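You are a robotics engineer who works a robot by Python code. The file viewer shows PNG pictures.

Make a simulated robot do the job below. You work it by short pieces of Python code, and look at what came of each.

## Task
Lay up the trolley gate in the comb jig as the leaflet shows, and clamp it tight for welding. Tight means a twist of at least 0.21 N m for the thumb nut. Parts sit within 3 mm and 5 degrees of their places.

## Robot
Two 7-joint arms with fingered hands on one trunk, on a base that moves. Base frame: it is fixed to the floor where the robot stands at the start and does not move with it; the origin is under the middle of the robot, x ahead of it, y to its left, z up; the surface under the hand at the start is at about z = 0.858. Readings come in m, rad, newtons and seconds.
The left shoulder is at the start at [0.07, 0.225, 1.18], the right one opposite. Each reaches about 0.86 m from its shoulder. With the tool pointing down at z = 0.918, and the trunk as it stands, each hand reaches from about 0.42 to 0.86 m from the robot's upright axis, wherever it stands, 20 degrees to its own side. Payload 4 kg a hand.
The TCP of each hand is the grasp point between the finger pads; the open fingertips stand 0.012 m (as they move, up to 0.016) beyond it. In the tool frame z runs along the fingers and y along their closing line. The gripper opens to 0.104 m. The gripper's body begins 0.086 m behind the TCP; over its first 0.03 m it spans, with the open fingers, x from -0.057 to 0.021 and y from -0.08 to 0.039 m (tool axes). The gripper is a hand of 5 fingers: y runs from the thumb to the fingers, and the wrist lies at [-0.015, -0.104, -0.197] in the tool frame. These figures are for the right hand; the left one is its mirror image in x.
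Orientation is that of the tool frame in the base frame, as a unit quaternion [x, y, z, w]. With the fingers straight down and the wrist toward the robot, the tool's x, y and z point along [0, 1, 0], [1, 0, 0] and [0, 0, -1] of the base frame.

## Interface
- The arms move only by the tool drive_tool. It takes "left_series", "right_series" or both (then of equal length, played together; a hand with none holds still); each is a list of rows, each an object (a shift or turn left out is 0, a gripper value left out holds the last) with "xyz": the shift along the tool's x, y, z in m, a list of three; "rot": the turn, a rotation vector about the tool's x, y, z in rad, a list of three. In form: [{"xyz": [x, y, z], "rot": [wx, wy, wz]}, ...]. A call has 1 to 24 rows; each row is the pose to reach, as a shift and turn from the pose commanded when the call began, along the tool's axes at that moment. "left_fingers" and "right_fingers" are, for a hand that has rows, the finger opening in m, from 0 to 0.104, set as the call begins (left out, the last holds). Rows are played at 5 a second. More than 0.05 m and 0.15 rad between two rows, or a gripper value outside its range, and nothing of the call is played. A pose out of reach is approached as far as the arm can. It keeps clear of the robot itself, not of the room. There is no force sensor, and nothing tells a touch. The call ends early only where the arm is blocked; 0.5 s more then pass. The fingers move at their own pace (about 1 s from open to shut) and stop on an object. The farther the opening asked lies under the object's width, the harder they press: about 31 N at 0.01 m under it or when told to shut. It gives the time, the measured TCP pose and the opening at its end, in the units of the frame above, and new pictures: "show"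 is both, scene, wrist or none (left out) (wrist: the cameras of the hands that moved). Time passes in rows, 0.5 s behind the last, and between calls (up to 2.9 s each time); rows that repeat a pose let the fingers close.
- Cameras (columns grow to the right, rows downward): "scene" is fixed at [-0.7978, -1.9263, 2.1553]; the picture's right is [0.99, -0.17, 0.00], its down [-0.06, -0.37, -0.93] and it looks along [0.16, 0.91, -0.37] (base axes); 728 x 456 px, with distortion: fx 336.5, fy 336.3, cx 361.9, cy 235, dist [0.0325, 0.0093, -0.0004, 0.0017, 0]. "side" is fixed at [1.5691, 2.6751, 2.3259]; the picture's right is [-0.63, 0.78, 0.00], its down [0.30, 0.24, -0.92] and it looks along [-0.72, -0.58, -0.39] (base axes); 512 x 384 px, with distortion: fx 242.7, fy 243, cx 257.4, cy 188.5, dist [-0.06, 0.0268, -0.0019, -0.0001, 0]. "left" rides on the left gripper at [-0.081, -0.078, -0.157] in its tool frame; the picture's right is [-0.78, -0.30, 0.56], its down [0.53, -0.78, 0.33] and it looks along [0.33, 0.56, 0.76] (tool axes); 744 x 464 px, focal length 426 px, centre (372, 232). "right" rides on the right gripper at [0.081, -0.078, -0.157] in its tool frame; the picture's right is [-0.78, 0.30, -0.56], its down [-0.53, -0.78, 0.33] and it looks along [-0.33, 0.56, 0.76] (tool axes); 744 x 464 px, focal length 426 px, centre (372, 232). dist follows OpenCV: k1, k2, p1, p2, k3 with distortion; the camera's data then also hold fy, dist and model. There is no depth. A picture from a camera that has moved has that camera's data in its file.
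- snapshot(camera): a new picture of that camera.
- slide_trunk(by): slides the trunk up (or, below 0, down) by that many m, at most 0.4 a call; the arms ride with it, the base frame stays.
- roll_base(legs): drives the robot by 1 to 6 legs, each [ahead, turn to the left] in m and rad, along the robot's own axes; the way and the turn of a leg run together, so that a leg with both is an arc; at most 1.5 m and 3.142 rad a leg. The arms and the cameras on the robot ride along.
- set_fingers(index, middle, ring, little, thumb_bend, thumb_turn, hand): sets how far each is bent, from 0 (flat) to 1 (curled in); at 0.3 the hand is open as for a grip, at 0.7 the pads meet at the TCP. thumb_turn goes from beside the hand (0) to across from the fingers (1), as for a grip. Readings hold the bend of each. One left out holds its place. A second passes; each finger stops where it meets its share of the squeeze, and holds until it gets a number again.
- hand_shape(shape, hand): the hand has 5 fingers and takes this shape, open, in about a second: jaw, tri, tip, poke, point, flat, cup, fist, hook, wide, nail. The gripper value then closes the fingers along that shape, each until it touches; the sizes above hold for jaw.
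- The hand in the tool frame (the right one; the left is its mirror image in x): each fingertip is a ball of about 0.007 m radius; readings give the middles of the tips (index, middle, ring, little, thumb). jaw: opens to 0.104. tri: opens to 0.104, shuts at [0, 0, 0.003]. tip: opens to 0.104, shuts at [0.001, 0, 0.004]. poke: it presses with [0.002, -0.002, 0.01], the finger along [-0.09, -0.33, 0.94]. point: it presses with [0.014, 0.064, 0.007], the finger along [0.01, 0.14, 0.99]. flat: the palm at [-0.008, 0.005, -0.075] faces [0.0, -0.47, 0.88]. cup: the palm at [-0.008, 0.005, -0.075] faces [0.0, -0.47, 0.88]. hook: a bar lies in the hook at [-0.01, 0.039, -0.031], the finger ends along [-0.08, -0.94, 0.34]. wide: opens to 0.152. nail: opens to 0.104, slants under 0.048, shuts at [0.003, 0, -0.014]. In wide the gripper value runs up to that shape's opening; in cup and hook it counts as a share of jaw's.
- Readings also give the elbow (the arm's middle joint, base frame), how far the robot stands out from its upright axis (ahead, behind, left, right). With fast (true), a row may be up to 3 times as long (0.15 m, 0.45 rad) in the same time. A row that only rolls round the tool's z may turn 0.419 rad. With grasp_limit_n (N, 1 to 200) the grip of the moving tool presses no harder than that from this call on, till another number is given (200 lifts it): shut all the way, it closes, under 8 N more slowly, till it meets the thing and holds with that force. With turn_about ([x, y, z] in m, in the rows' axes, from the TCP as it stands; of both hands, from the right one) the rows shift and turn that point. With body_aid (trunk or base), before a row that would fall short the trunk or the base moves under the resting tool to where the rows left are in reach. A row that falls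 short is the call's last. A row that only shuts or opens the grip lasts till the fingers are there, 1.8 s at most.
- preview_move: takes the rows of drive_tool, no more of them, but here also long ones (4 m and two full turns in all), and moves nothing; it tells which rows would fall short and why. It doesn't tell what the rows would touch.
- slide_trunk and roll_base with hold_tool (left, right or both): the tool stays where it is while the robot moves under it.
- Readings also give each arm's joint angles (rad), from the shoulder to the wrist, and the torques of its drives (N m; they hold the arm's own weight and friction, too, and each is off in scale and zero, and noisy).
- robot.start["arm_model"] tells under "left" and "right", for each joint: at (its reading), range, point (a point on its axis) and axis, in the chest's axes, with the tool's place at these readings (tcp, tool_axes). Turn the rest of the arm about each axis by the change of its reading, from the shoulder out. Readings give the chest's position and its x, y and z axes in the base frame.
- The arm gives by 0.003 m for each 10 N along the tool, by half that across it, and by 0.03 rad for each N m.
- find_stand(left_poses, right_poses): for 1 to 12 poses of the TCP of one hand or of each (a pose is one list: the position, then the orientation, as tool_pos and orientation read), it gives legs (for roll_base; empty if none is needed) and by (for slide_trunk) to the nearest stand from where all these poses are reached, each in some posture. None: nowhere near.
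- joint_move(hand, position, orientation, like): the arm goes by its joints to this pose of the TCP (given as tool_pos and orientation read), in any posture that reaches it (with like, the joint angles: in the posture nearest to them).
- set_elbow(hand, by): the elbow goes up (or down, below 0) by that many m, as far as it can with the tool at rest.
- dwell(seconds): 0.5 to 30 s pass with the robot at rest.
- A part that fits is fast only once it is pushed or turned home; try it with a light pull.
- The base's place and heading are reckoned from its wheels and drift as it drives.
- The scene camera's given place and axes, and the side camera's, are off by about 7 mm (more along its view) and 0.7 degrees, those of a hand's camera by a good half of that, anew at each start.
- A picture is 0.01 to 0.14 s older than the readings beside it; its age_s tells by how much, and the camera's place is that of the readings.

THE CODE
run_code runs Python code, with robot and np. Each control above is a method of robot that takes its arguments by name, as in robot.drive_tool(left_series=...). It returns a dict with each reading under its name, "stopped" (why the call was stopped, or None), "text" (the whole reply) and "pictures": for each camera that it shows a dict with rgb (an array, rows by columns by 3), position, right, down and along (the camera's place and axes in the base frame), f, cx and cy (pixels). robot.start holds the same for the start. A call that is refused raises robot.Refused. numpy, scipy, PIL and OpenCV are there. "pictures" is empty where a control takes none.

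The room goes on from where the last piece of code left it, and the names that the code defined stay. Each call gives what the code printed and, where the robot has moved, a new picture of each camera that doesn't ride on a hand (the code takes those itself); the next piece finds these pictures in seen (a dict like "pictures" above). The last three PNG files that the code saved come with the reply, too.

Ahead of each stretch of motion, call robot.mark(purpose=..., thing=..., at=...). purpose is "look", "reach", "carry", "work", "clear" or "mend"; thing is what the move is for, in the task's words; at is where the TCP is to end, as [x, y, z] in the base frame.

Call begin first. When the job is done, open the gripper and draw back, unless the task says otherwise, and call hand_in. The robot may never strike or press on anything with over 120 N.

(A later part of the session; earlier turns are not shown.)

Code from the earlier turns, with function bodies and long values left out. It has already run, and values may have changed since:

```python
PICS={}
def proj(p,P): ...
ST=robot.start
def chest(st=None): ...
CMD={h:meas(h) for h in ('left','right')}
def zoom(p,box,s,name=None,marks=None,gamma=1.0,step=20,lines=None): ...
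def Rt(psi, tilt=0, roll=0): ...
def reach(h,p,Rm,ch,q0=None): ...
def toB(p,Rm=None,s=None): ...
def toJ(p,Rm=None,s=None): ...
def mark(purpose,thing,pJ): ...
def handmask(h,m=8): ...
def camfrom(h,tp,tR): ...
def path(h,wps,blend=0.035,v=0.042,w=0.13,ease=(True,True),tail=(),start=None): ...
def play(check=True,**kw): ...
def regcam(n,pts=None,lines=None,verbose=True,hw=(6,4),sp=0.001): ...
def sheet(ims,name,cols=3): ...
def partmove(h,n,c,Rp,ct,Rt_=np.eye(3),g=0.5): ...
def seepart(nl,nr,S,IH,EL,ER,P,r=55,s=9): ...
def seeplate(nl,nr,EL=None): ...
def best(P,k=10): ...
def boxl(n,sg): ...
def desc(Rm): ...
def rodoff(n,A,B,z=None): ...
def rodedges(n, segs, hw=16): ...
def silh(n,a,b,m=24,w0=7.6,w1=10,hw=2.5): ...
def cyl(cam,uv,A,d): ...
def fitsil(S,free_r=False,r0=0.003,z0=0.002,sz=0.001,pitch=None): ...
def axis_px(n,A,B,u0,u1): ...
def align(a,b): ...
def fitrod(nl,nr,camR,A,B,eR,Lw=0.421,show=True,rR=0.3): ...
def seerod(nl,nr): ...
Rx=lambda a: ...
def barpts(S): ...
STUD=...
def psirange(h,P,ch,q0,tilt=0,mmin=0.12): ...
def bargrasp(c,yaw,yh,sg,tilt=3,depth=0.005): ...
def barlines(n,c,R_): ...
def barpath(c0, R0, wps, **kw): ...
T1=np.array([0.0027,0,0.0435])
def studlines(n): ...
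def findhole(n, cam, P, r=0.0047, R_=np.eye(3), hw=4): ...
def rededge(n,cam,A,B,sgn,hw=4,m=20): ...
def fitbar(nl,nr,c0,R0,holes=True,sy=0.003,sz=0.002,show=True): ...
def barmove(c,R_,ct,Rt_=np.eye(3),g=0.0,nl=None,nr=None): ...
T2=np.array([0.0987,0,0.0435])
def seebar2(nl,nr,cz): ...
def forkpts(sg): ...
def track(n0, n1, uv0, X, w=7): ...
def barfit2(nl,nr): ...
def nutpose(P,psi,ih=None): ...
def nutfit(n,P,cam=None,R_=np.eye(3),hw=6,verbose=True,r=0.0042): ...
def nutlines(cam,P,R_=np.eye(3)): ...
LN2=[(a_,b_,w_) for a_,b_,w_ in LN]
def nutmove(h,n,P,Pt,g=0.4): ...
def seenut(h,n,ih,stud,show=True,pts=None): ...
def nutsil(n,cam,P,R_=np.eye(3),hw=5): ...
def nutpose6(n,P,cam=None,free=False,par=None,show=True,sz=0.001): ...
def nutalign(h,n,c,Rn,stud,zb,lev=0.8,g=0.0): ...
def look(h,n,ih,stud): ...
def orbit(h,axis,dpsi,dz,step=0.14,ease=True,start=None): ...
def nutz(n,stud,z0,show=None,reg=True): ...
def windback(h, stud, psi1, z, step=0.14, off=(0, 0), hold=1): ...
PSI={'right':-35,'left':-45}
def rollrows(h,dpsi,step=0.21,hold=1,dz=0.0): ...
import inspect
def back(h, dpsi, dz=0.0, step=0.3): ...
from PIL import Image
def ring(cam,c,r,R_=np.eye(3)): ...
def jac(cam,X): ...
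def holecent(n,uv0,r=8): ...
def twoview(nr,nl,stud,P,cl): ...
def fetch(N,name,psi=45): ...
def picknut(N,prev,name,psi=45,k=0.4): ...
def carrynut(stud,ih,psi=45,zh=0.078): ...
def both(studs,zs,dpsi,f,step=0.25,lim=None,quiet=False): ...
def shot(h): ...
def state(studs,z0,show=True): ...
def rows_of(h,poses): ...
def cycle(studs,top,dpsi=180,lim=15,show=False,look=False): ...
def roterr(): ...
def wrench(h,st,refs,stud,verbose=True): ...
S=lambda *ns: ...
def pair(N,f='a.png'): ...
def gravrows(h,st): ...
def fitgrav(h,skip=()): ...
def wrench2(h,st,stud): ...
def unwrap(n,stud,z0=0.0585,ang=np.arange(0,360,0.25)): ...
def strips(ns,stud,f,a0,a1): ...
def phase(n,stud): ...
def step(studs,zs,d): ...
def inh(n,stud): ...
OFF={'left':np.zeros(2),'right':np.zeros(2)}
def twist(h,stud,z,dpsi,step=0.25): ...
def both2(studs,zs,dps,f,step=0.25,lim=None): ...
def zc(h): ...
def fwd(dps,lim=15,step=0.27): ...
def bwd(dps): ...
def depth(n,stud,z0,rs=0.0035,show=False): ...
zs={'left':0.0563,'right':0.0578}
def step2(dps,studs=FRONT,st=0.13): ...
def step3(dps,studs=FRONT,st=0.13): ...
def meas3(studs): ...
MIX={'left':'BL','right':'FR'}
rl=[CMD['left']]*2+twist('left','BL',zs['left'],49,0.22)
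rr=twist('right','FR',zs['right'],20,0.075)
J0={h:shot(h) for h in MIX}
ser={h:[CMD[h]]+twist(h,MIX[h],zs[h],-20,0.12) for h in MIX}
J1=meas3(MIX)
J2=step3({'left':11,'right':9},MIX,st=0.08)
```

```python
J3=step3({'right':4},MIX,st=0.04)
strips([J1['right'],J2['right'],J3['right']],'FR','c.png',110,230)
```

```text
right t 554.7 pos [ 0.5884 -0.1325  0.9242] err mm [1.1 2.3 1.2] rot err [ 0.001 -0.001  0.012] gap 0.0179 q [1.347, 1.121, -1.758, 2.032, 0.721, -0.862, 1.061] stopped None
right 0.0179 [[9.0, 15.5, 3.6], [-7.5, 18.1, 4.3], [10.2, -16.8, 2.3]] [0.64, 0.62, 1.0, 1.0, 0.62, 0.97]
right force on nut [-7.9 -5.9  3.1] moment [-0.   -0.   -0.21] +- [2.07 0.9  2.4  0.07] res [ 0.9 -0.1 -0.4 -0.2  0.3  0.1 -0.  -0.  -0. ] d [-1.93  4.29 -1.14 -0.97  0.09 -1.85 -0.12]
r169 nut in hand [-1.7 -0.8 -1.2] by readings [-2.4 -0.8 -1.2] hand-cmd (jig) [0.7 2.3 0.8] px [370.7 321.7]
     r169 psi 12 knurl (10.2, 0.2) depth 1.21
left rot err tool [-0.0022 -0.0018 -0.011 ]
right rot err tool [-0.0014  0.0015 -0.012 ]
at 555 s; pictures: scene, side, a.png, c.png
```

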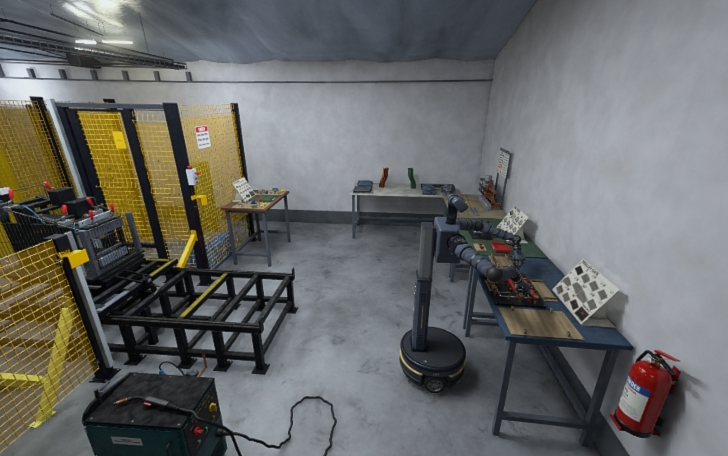

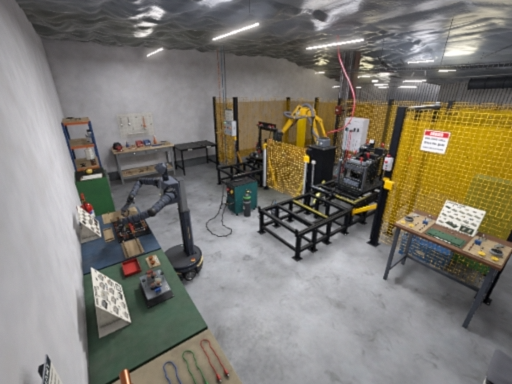

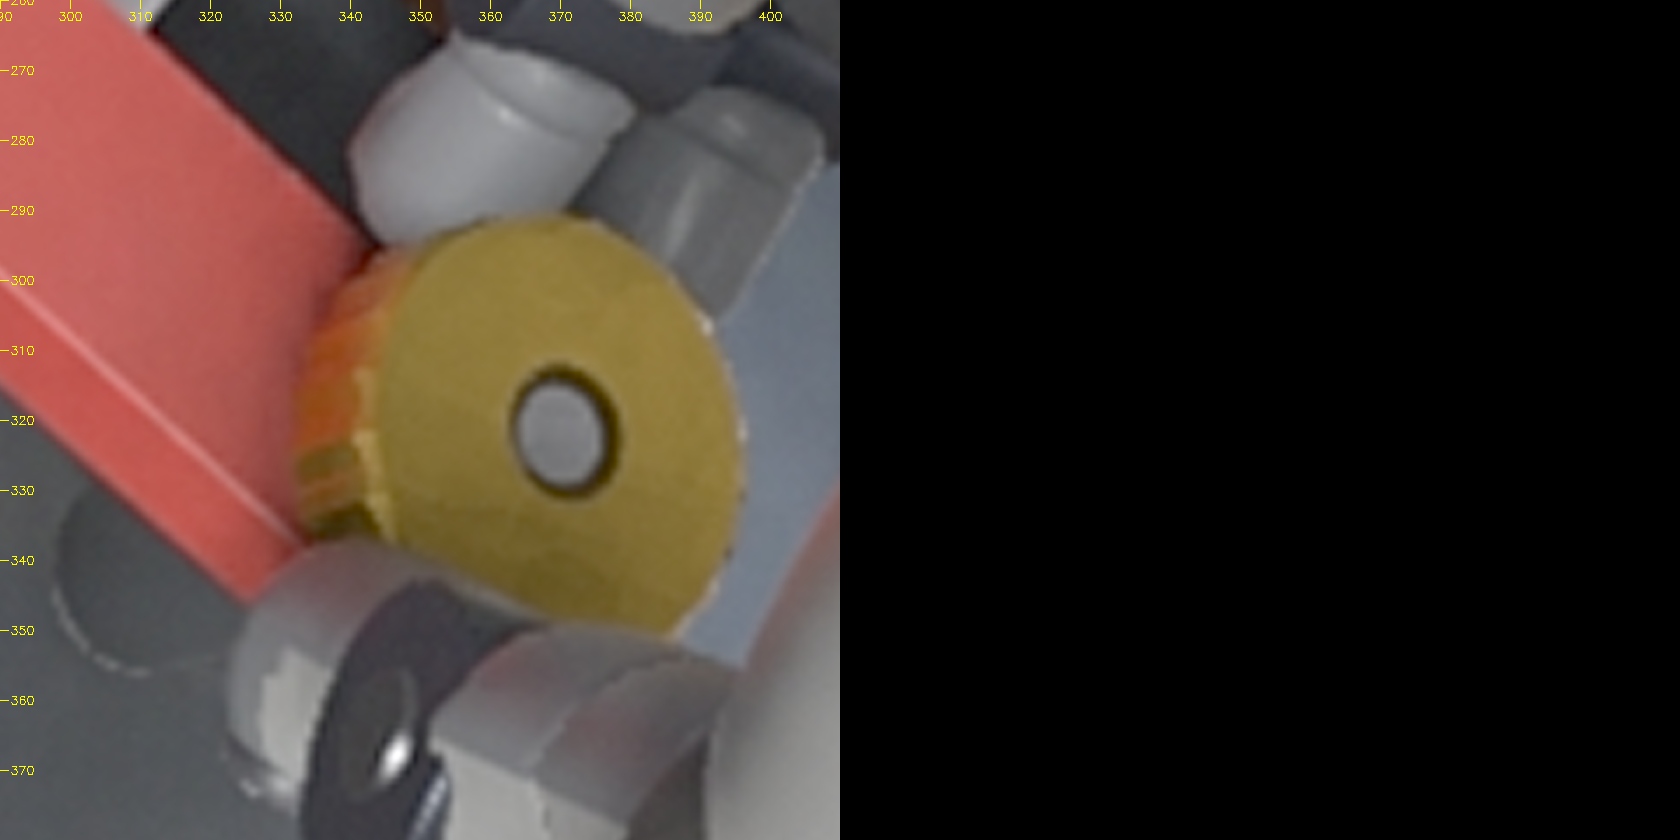

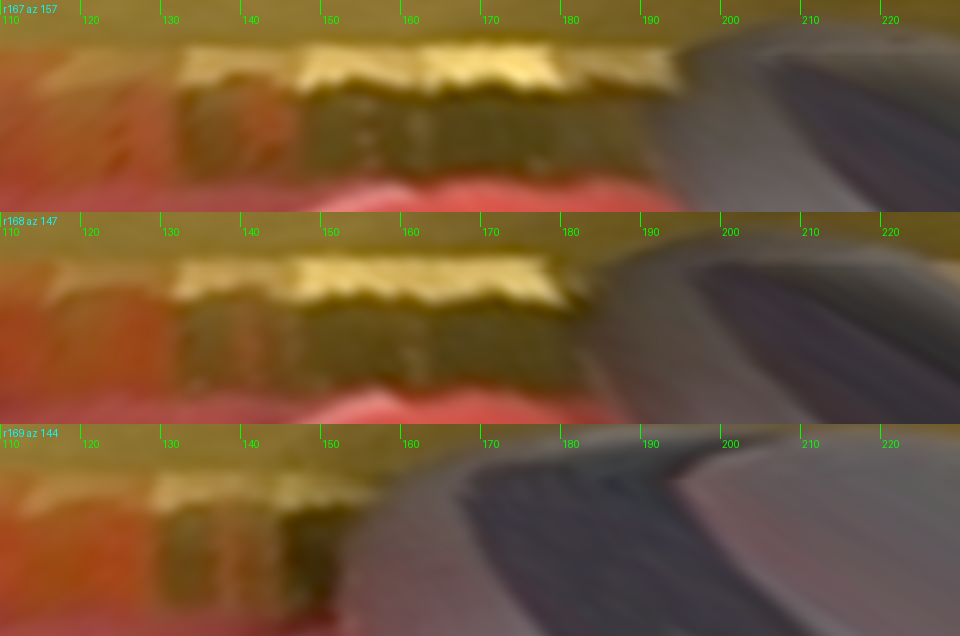

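```python
G=np.array([[x,y,0.035] for x in np.linspace(-0.12,0.13,11) for y in np.linspace(-0.22,0.22,19)])
def cover(h,p,Rm):
    cam=camfrom(h,np.array(p),Rm); uv=proj(cam,G); M=handmask(h,6); ok=(uv[:,0]>3)&(uv[:,0]<740)&(uv[:,1]>3)&(uv[:,1]<460)
    v=np.zeros(len(G),bool); u=uv[ok].astype(int); v[ok]=M[u[:,1],u[:,0]]
    return ok,v
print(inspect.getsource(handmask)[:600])
for h,sg in (('right',1),('left',-1)):
    for pp in ((-0.08,-0.25*sg,0.17),(-0.02,-0.25*sg,0.19),(-0.10,-0.2*sg,0.2)):
        for psi in (45,70,90):
            ok,v=cover(h,pp,Rt(psi*sg)); print(h,pp,psi*sg,ok.mean().round(2),v.mean().round(2),(ok&~v).mean().round(2),reach(h,*toB(np.array(pp),Rt(psi*sg)),chest(),np.array(ST[h+'_joint angles']))[0].round(2))
```

```text
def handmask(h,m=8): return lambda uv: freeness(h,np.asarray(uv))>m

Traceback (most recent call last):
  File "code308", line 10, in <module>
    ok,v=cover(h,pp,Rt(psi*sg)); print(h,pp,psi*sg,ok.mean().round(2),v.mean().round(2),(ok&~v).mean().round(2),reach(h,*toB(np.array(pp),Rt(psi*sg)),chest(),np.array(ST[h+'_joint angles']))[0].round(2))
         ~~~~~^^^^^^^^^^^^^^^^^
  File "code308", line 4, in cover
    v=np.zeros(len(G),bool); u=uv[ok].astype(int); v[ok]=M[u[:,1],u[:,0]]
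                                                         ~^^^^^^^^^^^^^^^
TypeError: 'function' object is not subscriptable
at 555 s; pictures: none, as the robot has not moved
```

```python
def cover(h,p,Rm):
    cam=camfrom(h,np.array(p),Rm); uv=proj(cam,G); ok=(uv[:,0]>3)&(uv[:,0]<740)&(uv[:,1]>3)&(uv[:,1]<460)
    v=np.zeros(len(G),bool); v[ok]=handmask(h,6)(uv[ok]); return v
for h,sg in (('right',1),('left',-1)):
    for pp in ((-0.08,-0.27*sg,0.16),(0.0,-0.27*sg,0.18),(0.05,-0.25*sg,0.19),(-0.10,-0.2*sg,0.2)):
        print(h,pp,[(psi*sg,float(cover(h,pp,Rt(psi*sg)).mean().round(2)),round(float(reach(h,*toB(np.array(pp),Rt(psi*sg)),chest(),np.array(ST[h+'_joint angles']))[0]),2)) for psi in (45,70,90,105)])
```

```text
right (-0.08, -0.27, 0.16) [(45, 0.5, 0.34), (70, 0.61, 0.51), (90, 0.62, 0.64), (105, 0.42, 0.67)]
right (0.0, -0.27, 0.18) [(45, 0.49, 0.61), (70, 0.63, 0.81), (90, 0.76, 0.69), (105, 0.67, 0.56)]
right (0.05, -0.25, 0.19) [(45, 0.44, 0.78), (70, 0.65, 0.81), (90, 0.81, 0.68), (105, 0.82, 0.5)]
right (-0.1, -0.2, 0.2) [(45, 0.65, 0.18), (70, 0.69, 0.34), (90, 0.53, 0.47), (105, 0.33, 0.56)]
left (-0.08, 0.27, 0.16) [(-45, 0.49, 0.33), (-70, 0.59, 0.5), (-90, 0.59, 0.63), (-105, 0.38, 0.68)]
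left (0.0, 0.27, 0.18) [(-45, 0.5, 0.61), (-70, 0.62, 0.8), (-90, 0.73, 0.72), (-105, 0.64, 0.55)]
left (0.05, 0.25, 0.19) [(-45, 0.45, 0.8), (-70, 0.63, 0.9), (-90, 0.78, 0.67), (-105, 0.79, 0.48)]
left (-0.1, 0.2, 0.2) [(-45, 0.63, 0.19), (-70, 0.68, 0.35), (-90, 0.51, 0.49), (-105, 0.33, 0.58)]
at 555 s; pictures: none, as the robot has not moved
```

```python
ser={}
for h,sg,psi in (('right',1,70),('left',-1,-78)):
    p,Rm=toJ(*CMD[h]); s0=toB(p+[0,0,0.004],Rm)
    ser[h]=[CMD[h]]*2+[s0]+path(h,[(p+[0,0,0.055],Rm),(np.array([-0.04,-0.285*sg,0.18]),Rt(psi))],blend=0.035,v=0.025,w=0.13,start=s0)
    print(h,len(ser[h]),[(toJ(*x)[0]*1000).round(0).tolist() for x in ser[h][:7]])
mark('clear','thumb nut',np.array([-0.04,-0.285,0.18]))
play(**ser,lf=0.06,rf=0.06); PSI['right']=70; PSI['left']=-78
K={h:shot(h) for h in ('left','right')}; print(K)
for h,f in (('left','a.png'),('right','b.png')):
    im=PICS[K[h]]['rgb']/255.0; Image.fromarray((255*im**0.75).astype(np.uint8)).resize((1860,1160),Image.LANCZOS).save(f)
```

```text
right 14 [[2.0, -215.0, 56.0], [2.0, -215.0, 56.0], [2.0, -215.0, 60.0], [2.0, -215.0, 74.0], [2.0, -216.0, 98.0], [-2.0, -222.0, 118.0], [-7.0, -231.0, 127.0]]
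left 13 [[99.0, 215.0, 55.0], [99.0, 215.0, 55.0], [99.0, 215.0, 59.0], [99.0, 215.0, 73.0], [97.0, 216.0, 97.0], [84.0, 223.0, 116.0], [64.0, 233.0, 128.0]]
left t 559.0 pos [0.6769 0.3591 1.048 ] err mm [ 1.3 -0.1  1.5] rot err [0.    0.002 0.002] gap 0.0596 q [1.566, 1.175, -1.595, 1.796, 2.053, -1.098, -0.894] stopped None
right t 559.0 pos [ 0.5286 -0.1913  1.0457] err mm [ 0.1  0.2 -0.8] rot err [0.001 0.002 0.003] gap 0.0609 q [1.567, 1.367, -1.602, 1.84, 2.032, -1.073, -0.848] stopped None
{'left': 'l171', 'right': 'r170'}
at 559 s; pictures: scene, side, a.png, b.png
```

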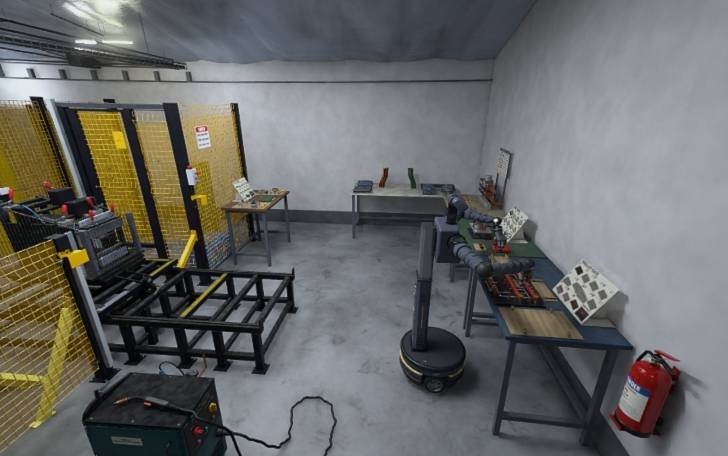

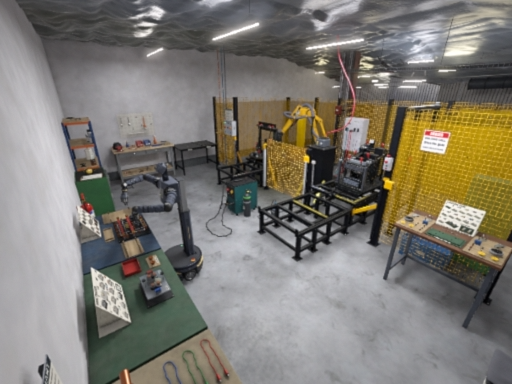

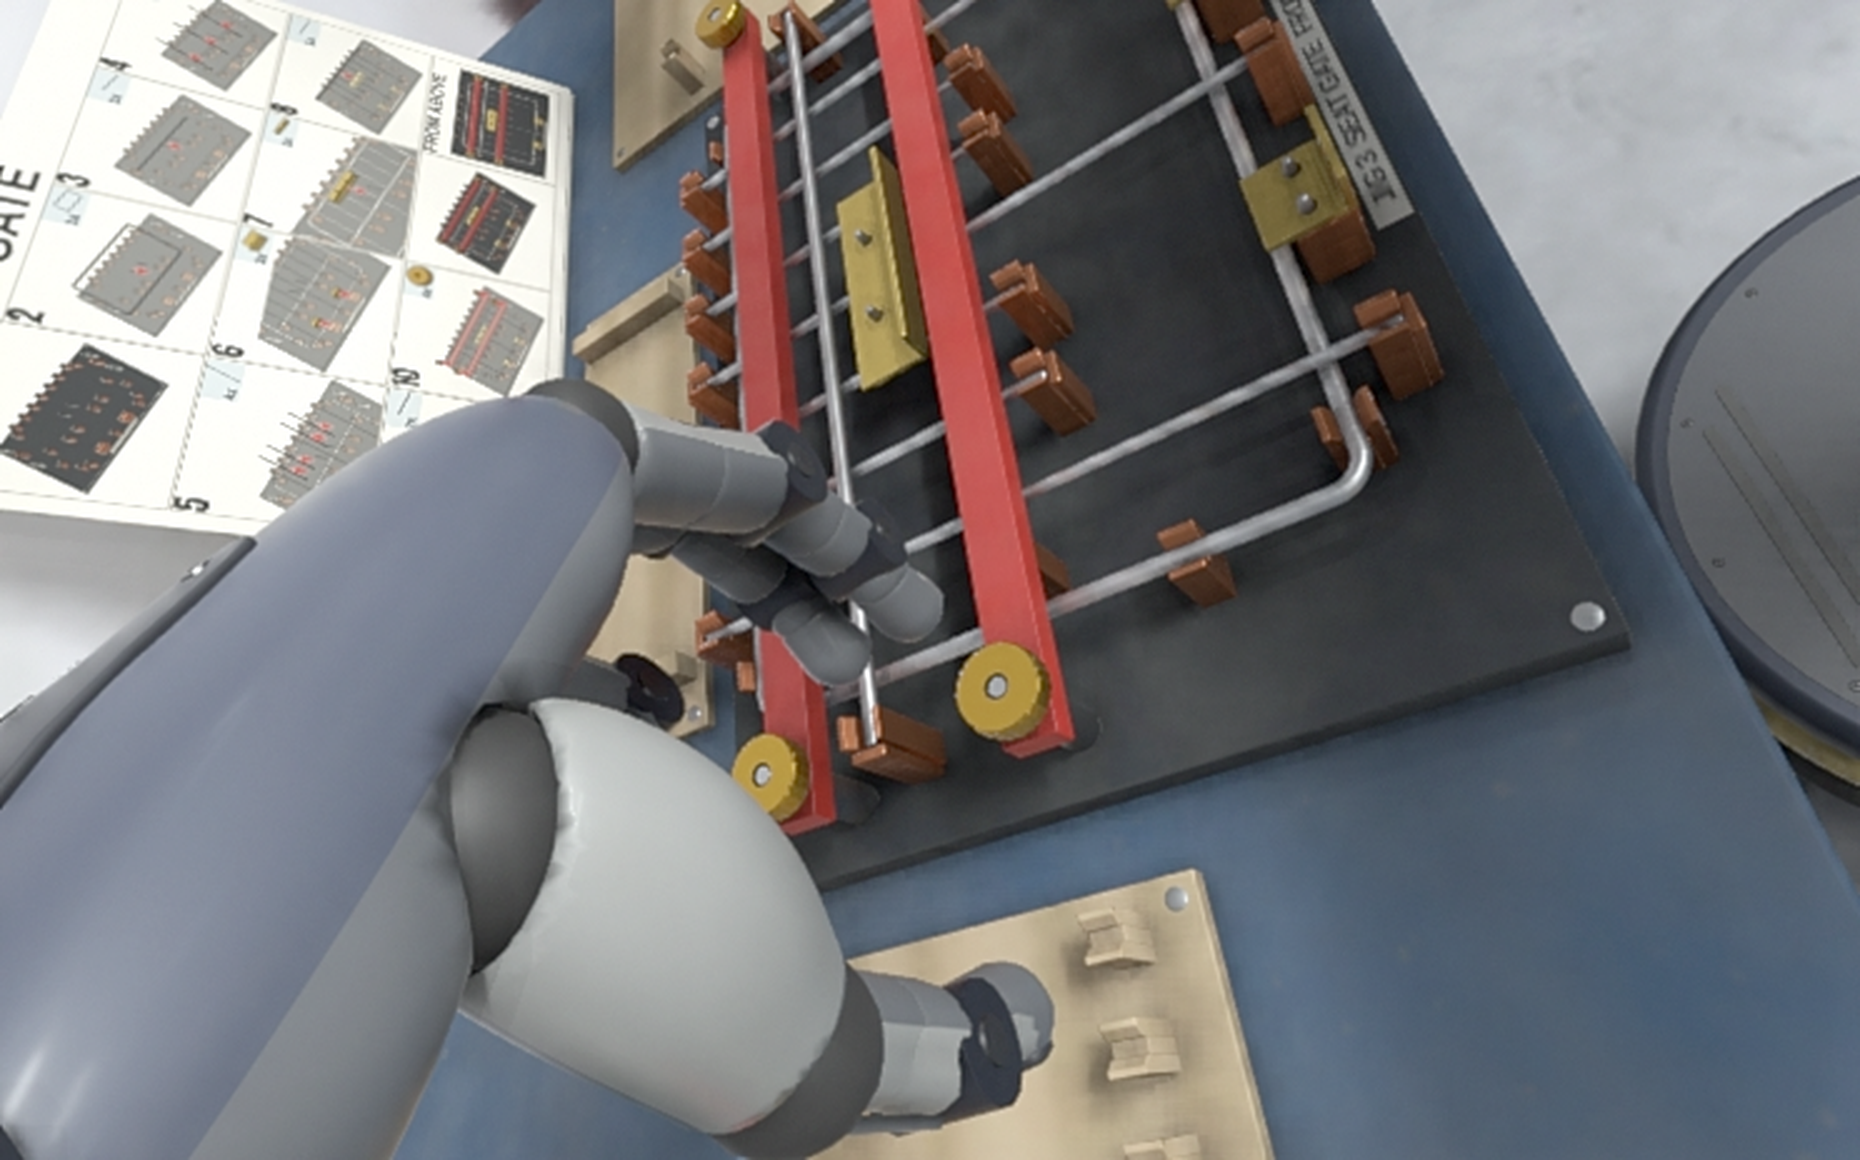

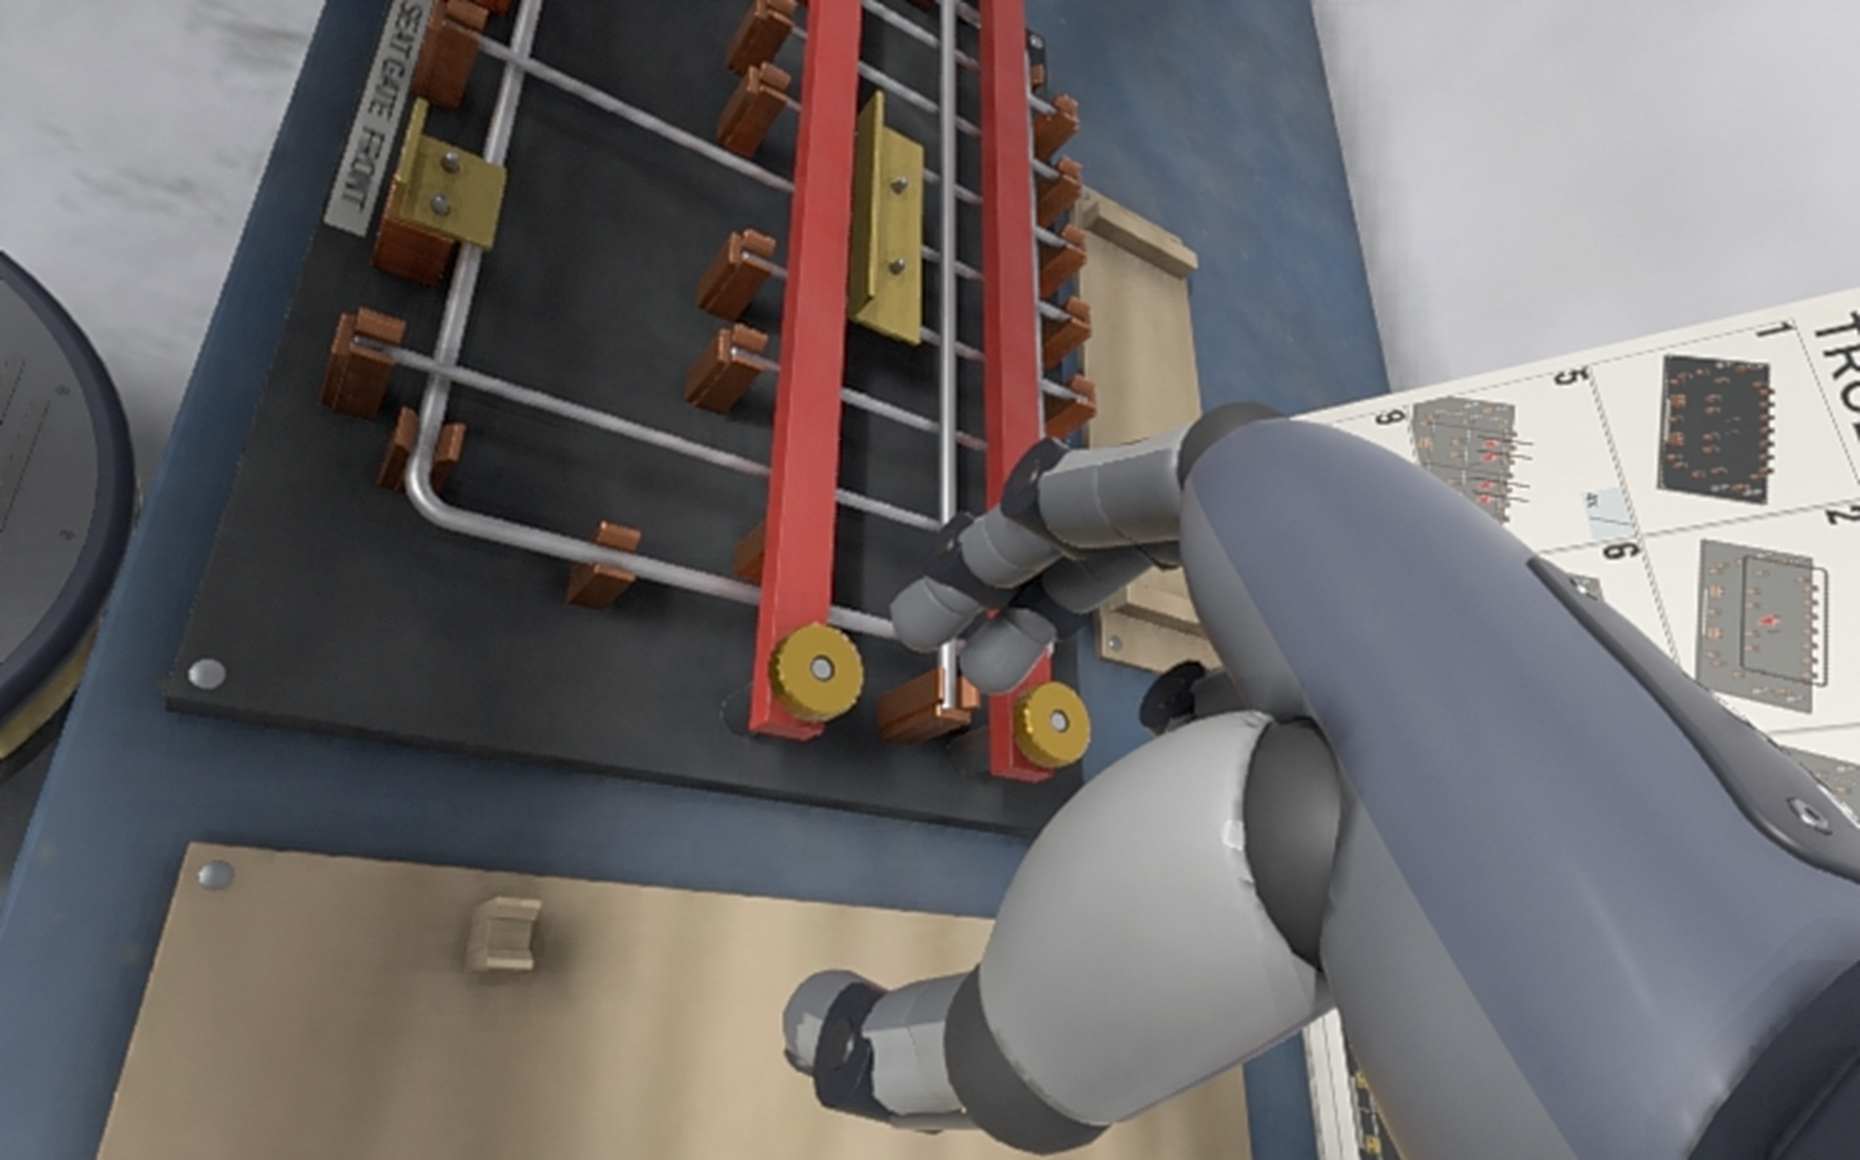

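```python
ims=[]
for h in ('left','right'):
    n=K[h]; cam=regcam(n,lines=LN2)
    L=[(proj(cam,np.array([a_,b_])),(0,255,0)) for a_,b_,w_ in LN2]+barlines(n,T1,np.eye(3))+barlines(n,T2,np.eye(3))+[(ring(cam,np.r_[STUD[s],0.0586],0.0144),(255,0,255)) for s in STUD]
    ims.append(zoom(PICS[n],(260,0,600,340) if h=='left' else (110,0,450,340),3,None,lines=L,step=50,gamma=0.7))
sheet(ims,'a.png',2)
im=Image.fromarray(PICS[K['left']]['rgb']).crop((150,15,240,175)).resize((720,1280),Image.LANCZOS).rotate(-90,expand=True); im.save('b.png')
for h,ss in (('left',('FL','BL')),('right',('FR','BR'))):
    for s in ss: print(s,(nutfit(K[h],np.r_[STUD[s],0.0586],hw=4,verbose=False)*1000).round(1))
```

```text
l171 corr [-0.2  0.1 -0.2  0.4 -0.1 -0.8] lines [(12, 0.1), (5, -0.4), (11, -0.1), (7, -0.0), (14, 0.1), (13, -0.1), (14, -0.1), (6, -0.7), (9, -0.6), (10, 0.2), (19, 0.2)] pts []
r170 corr [-0.   1.2 -0.6  0.   1.2  1. ] lines [(11, -0.2), (5, 2.6), (12, -0.3), (16, -0.5), (14, 0.4), (12, -0.3), (6, -0.4), (6, 0.9), (14, 0.5), (19, -0.2)] pts []
FL [  3.  215.6  58.6]
BL [ 98.9 215.8  58.6]
FR [   2.7 -214.9   58.6]
BR [  98.3 -214.9   58.6]
at 559 s; pictures: b.png
```

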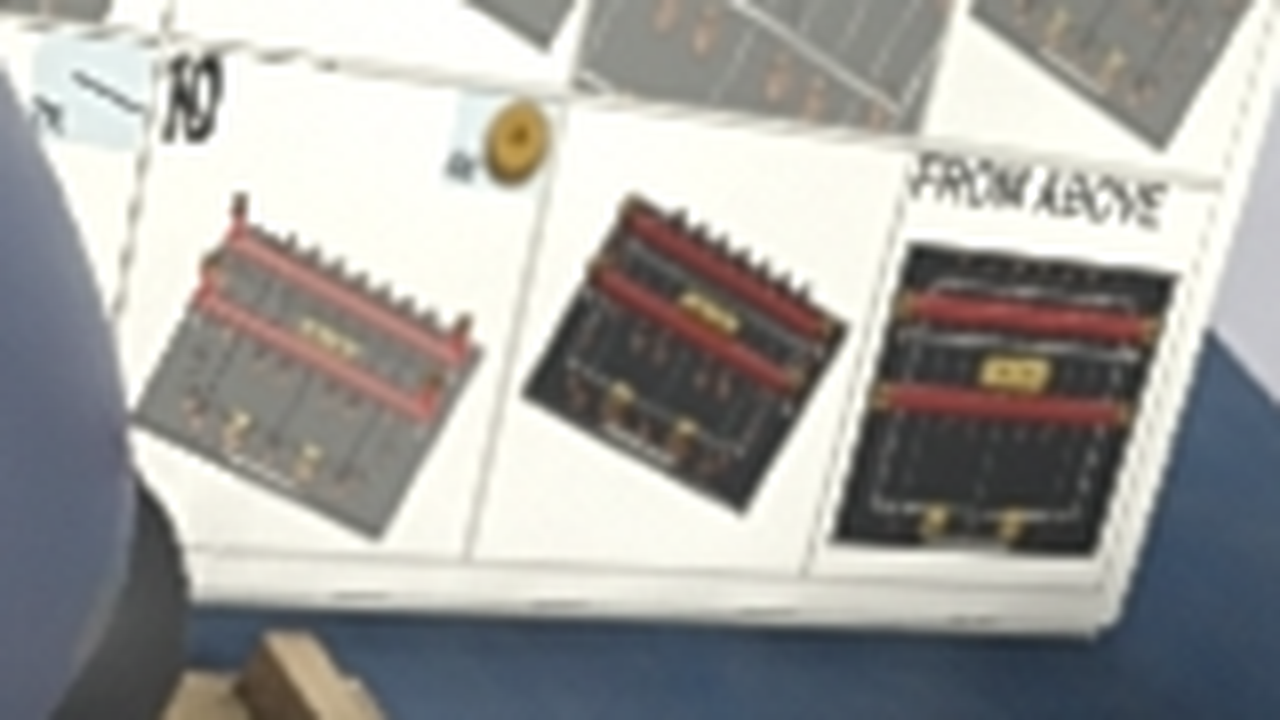

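```python
print([type(i) for i in ims])
W=np.hstack([np.array(i)[...,:3] for i in ims]); Image.fromarray(W).save('final.png'); print(W.shape)
```

```text
[<class 'numpy.ndarray'>, <class 'numpy.ndarray'>]
(1020, 2040, 3)
at 559 s; pictures: none, as the robot has not moved
```

```python
Image.fromarray(ims[0]).save('a.png'); Image.fromarray(ims[1]).save('c.png')
```

```text
at 559 s; pictures: a.png, c.png
```

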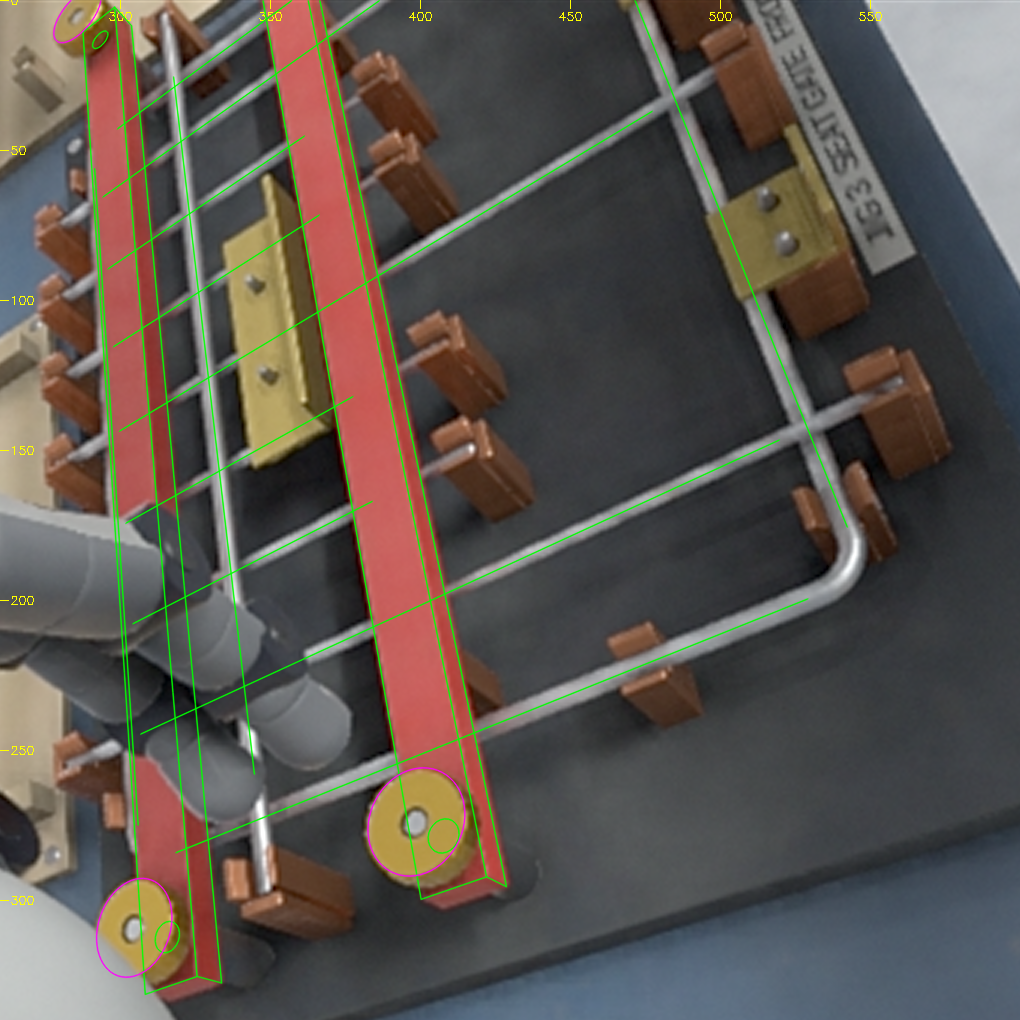

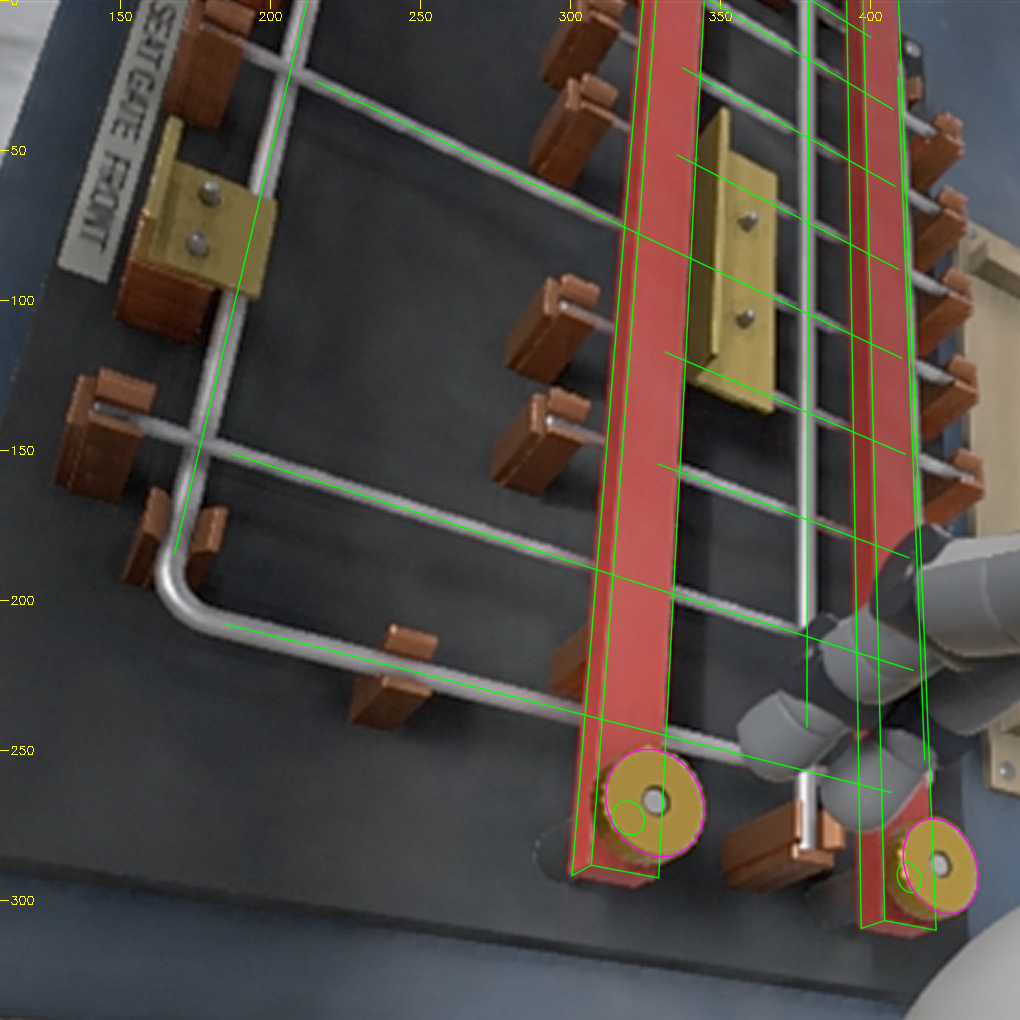

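Request:
hand_in()

```text
Handed in.
```

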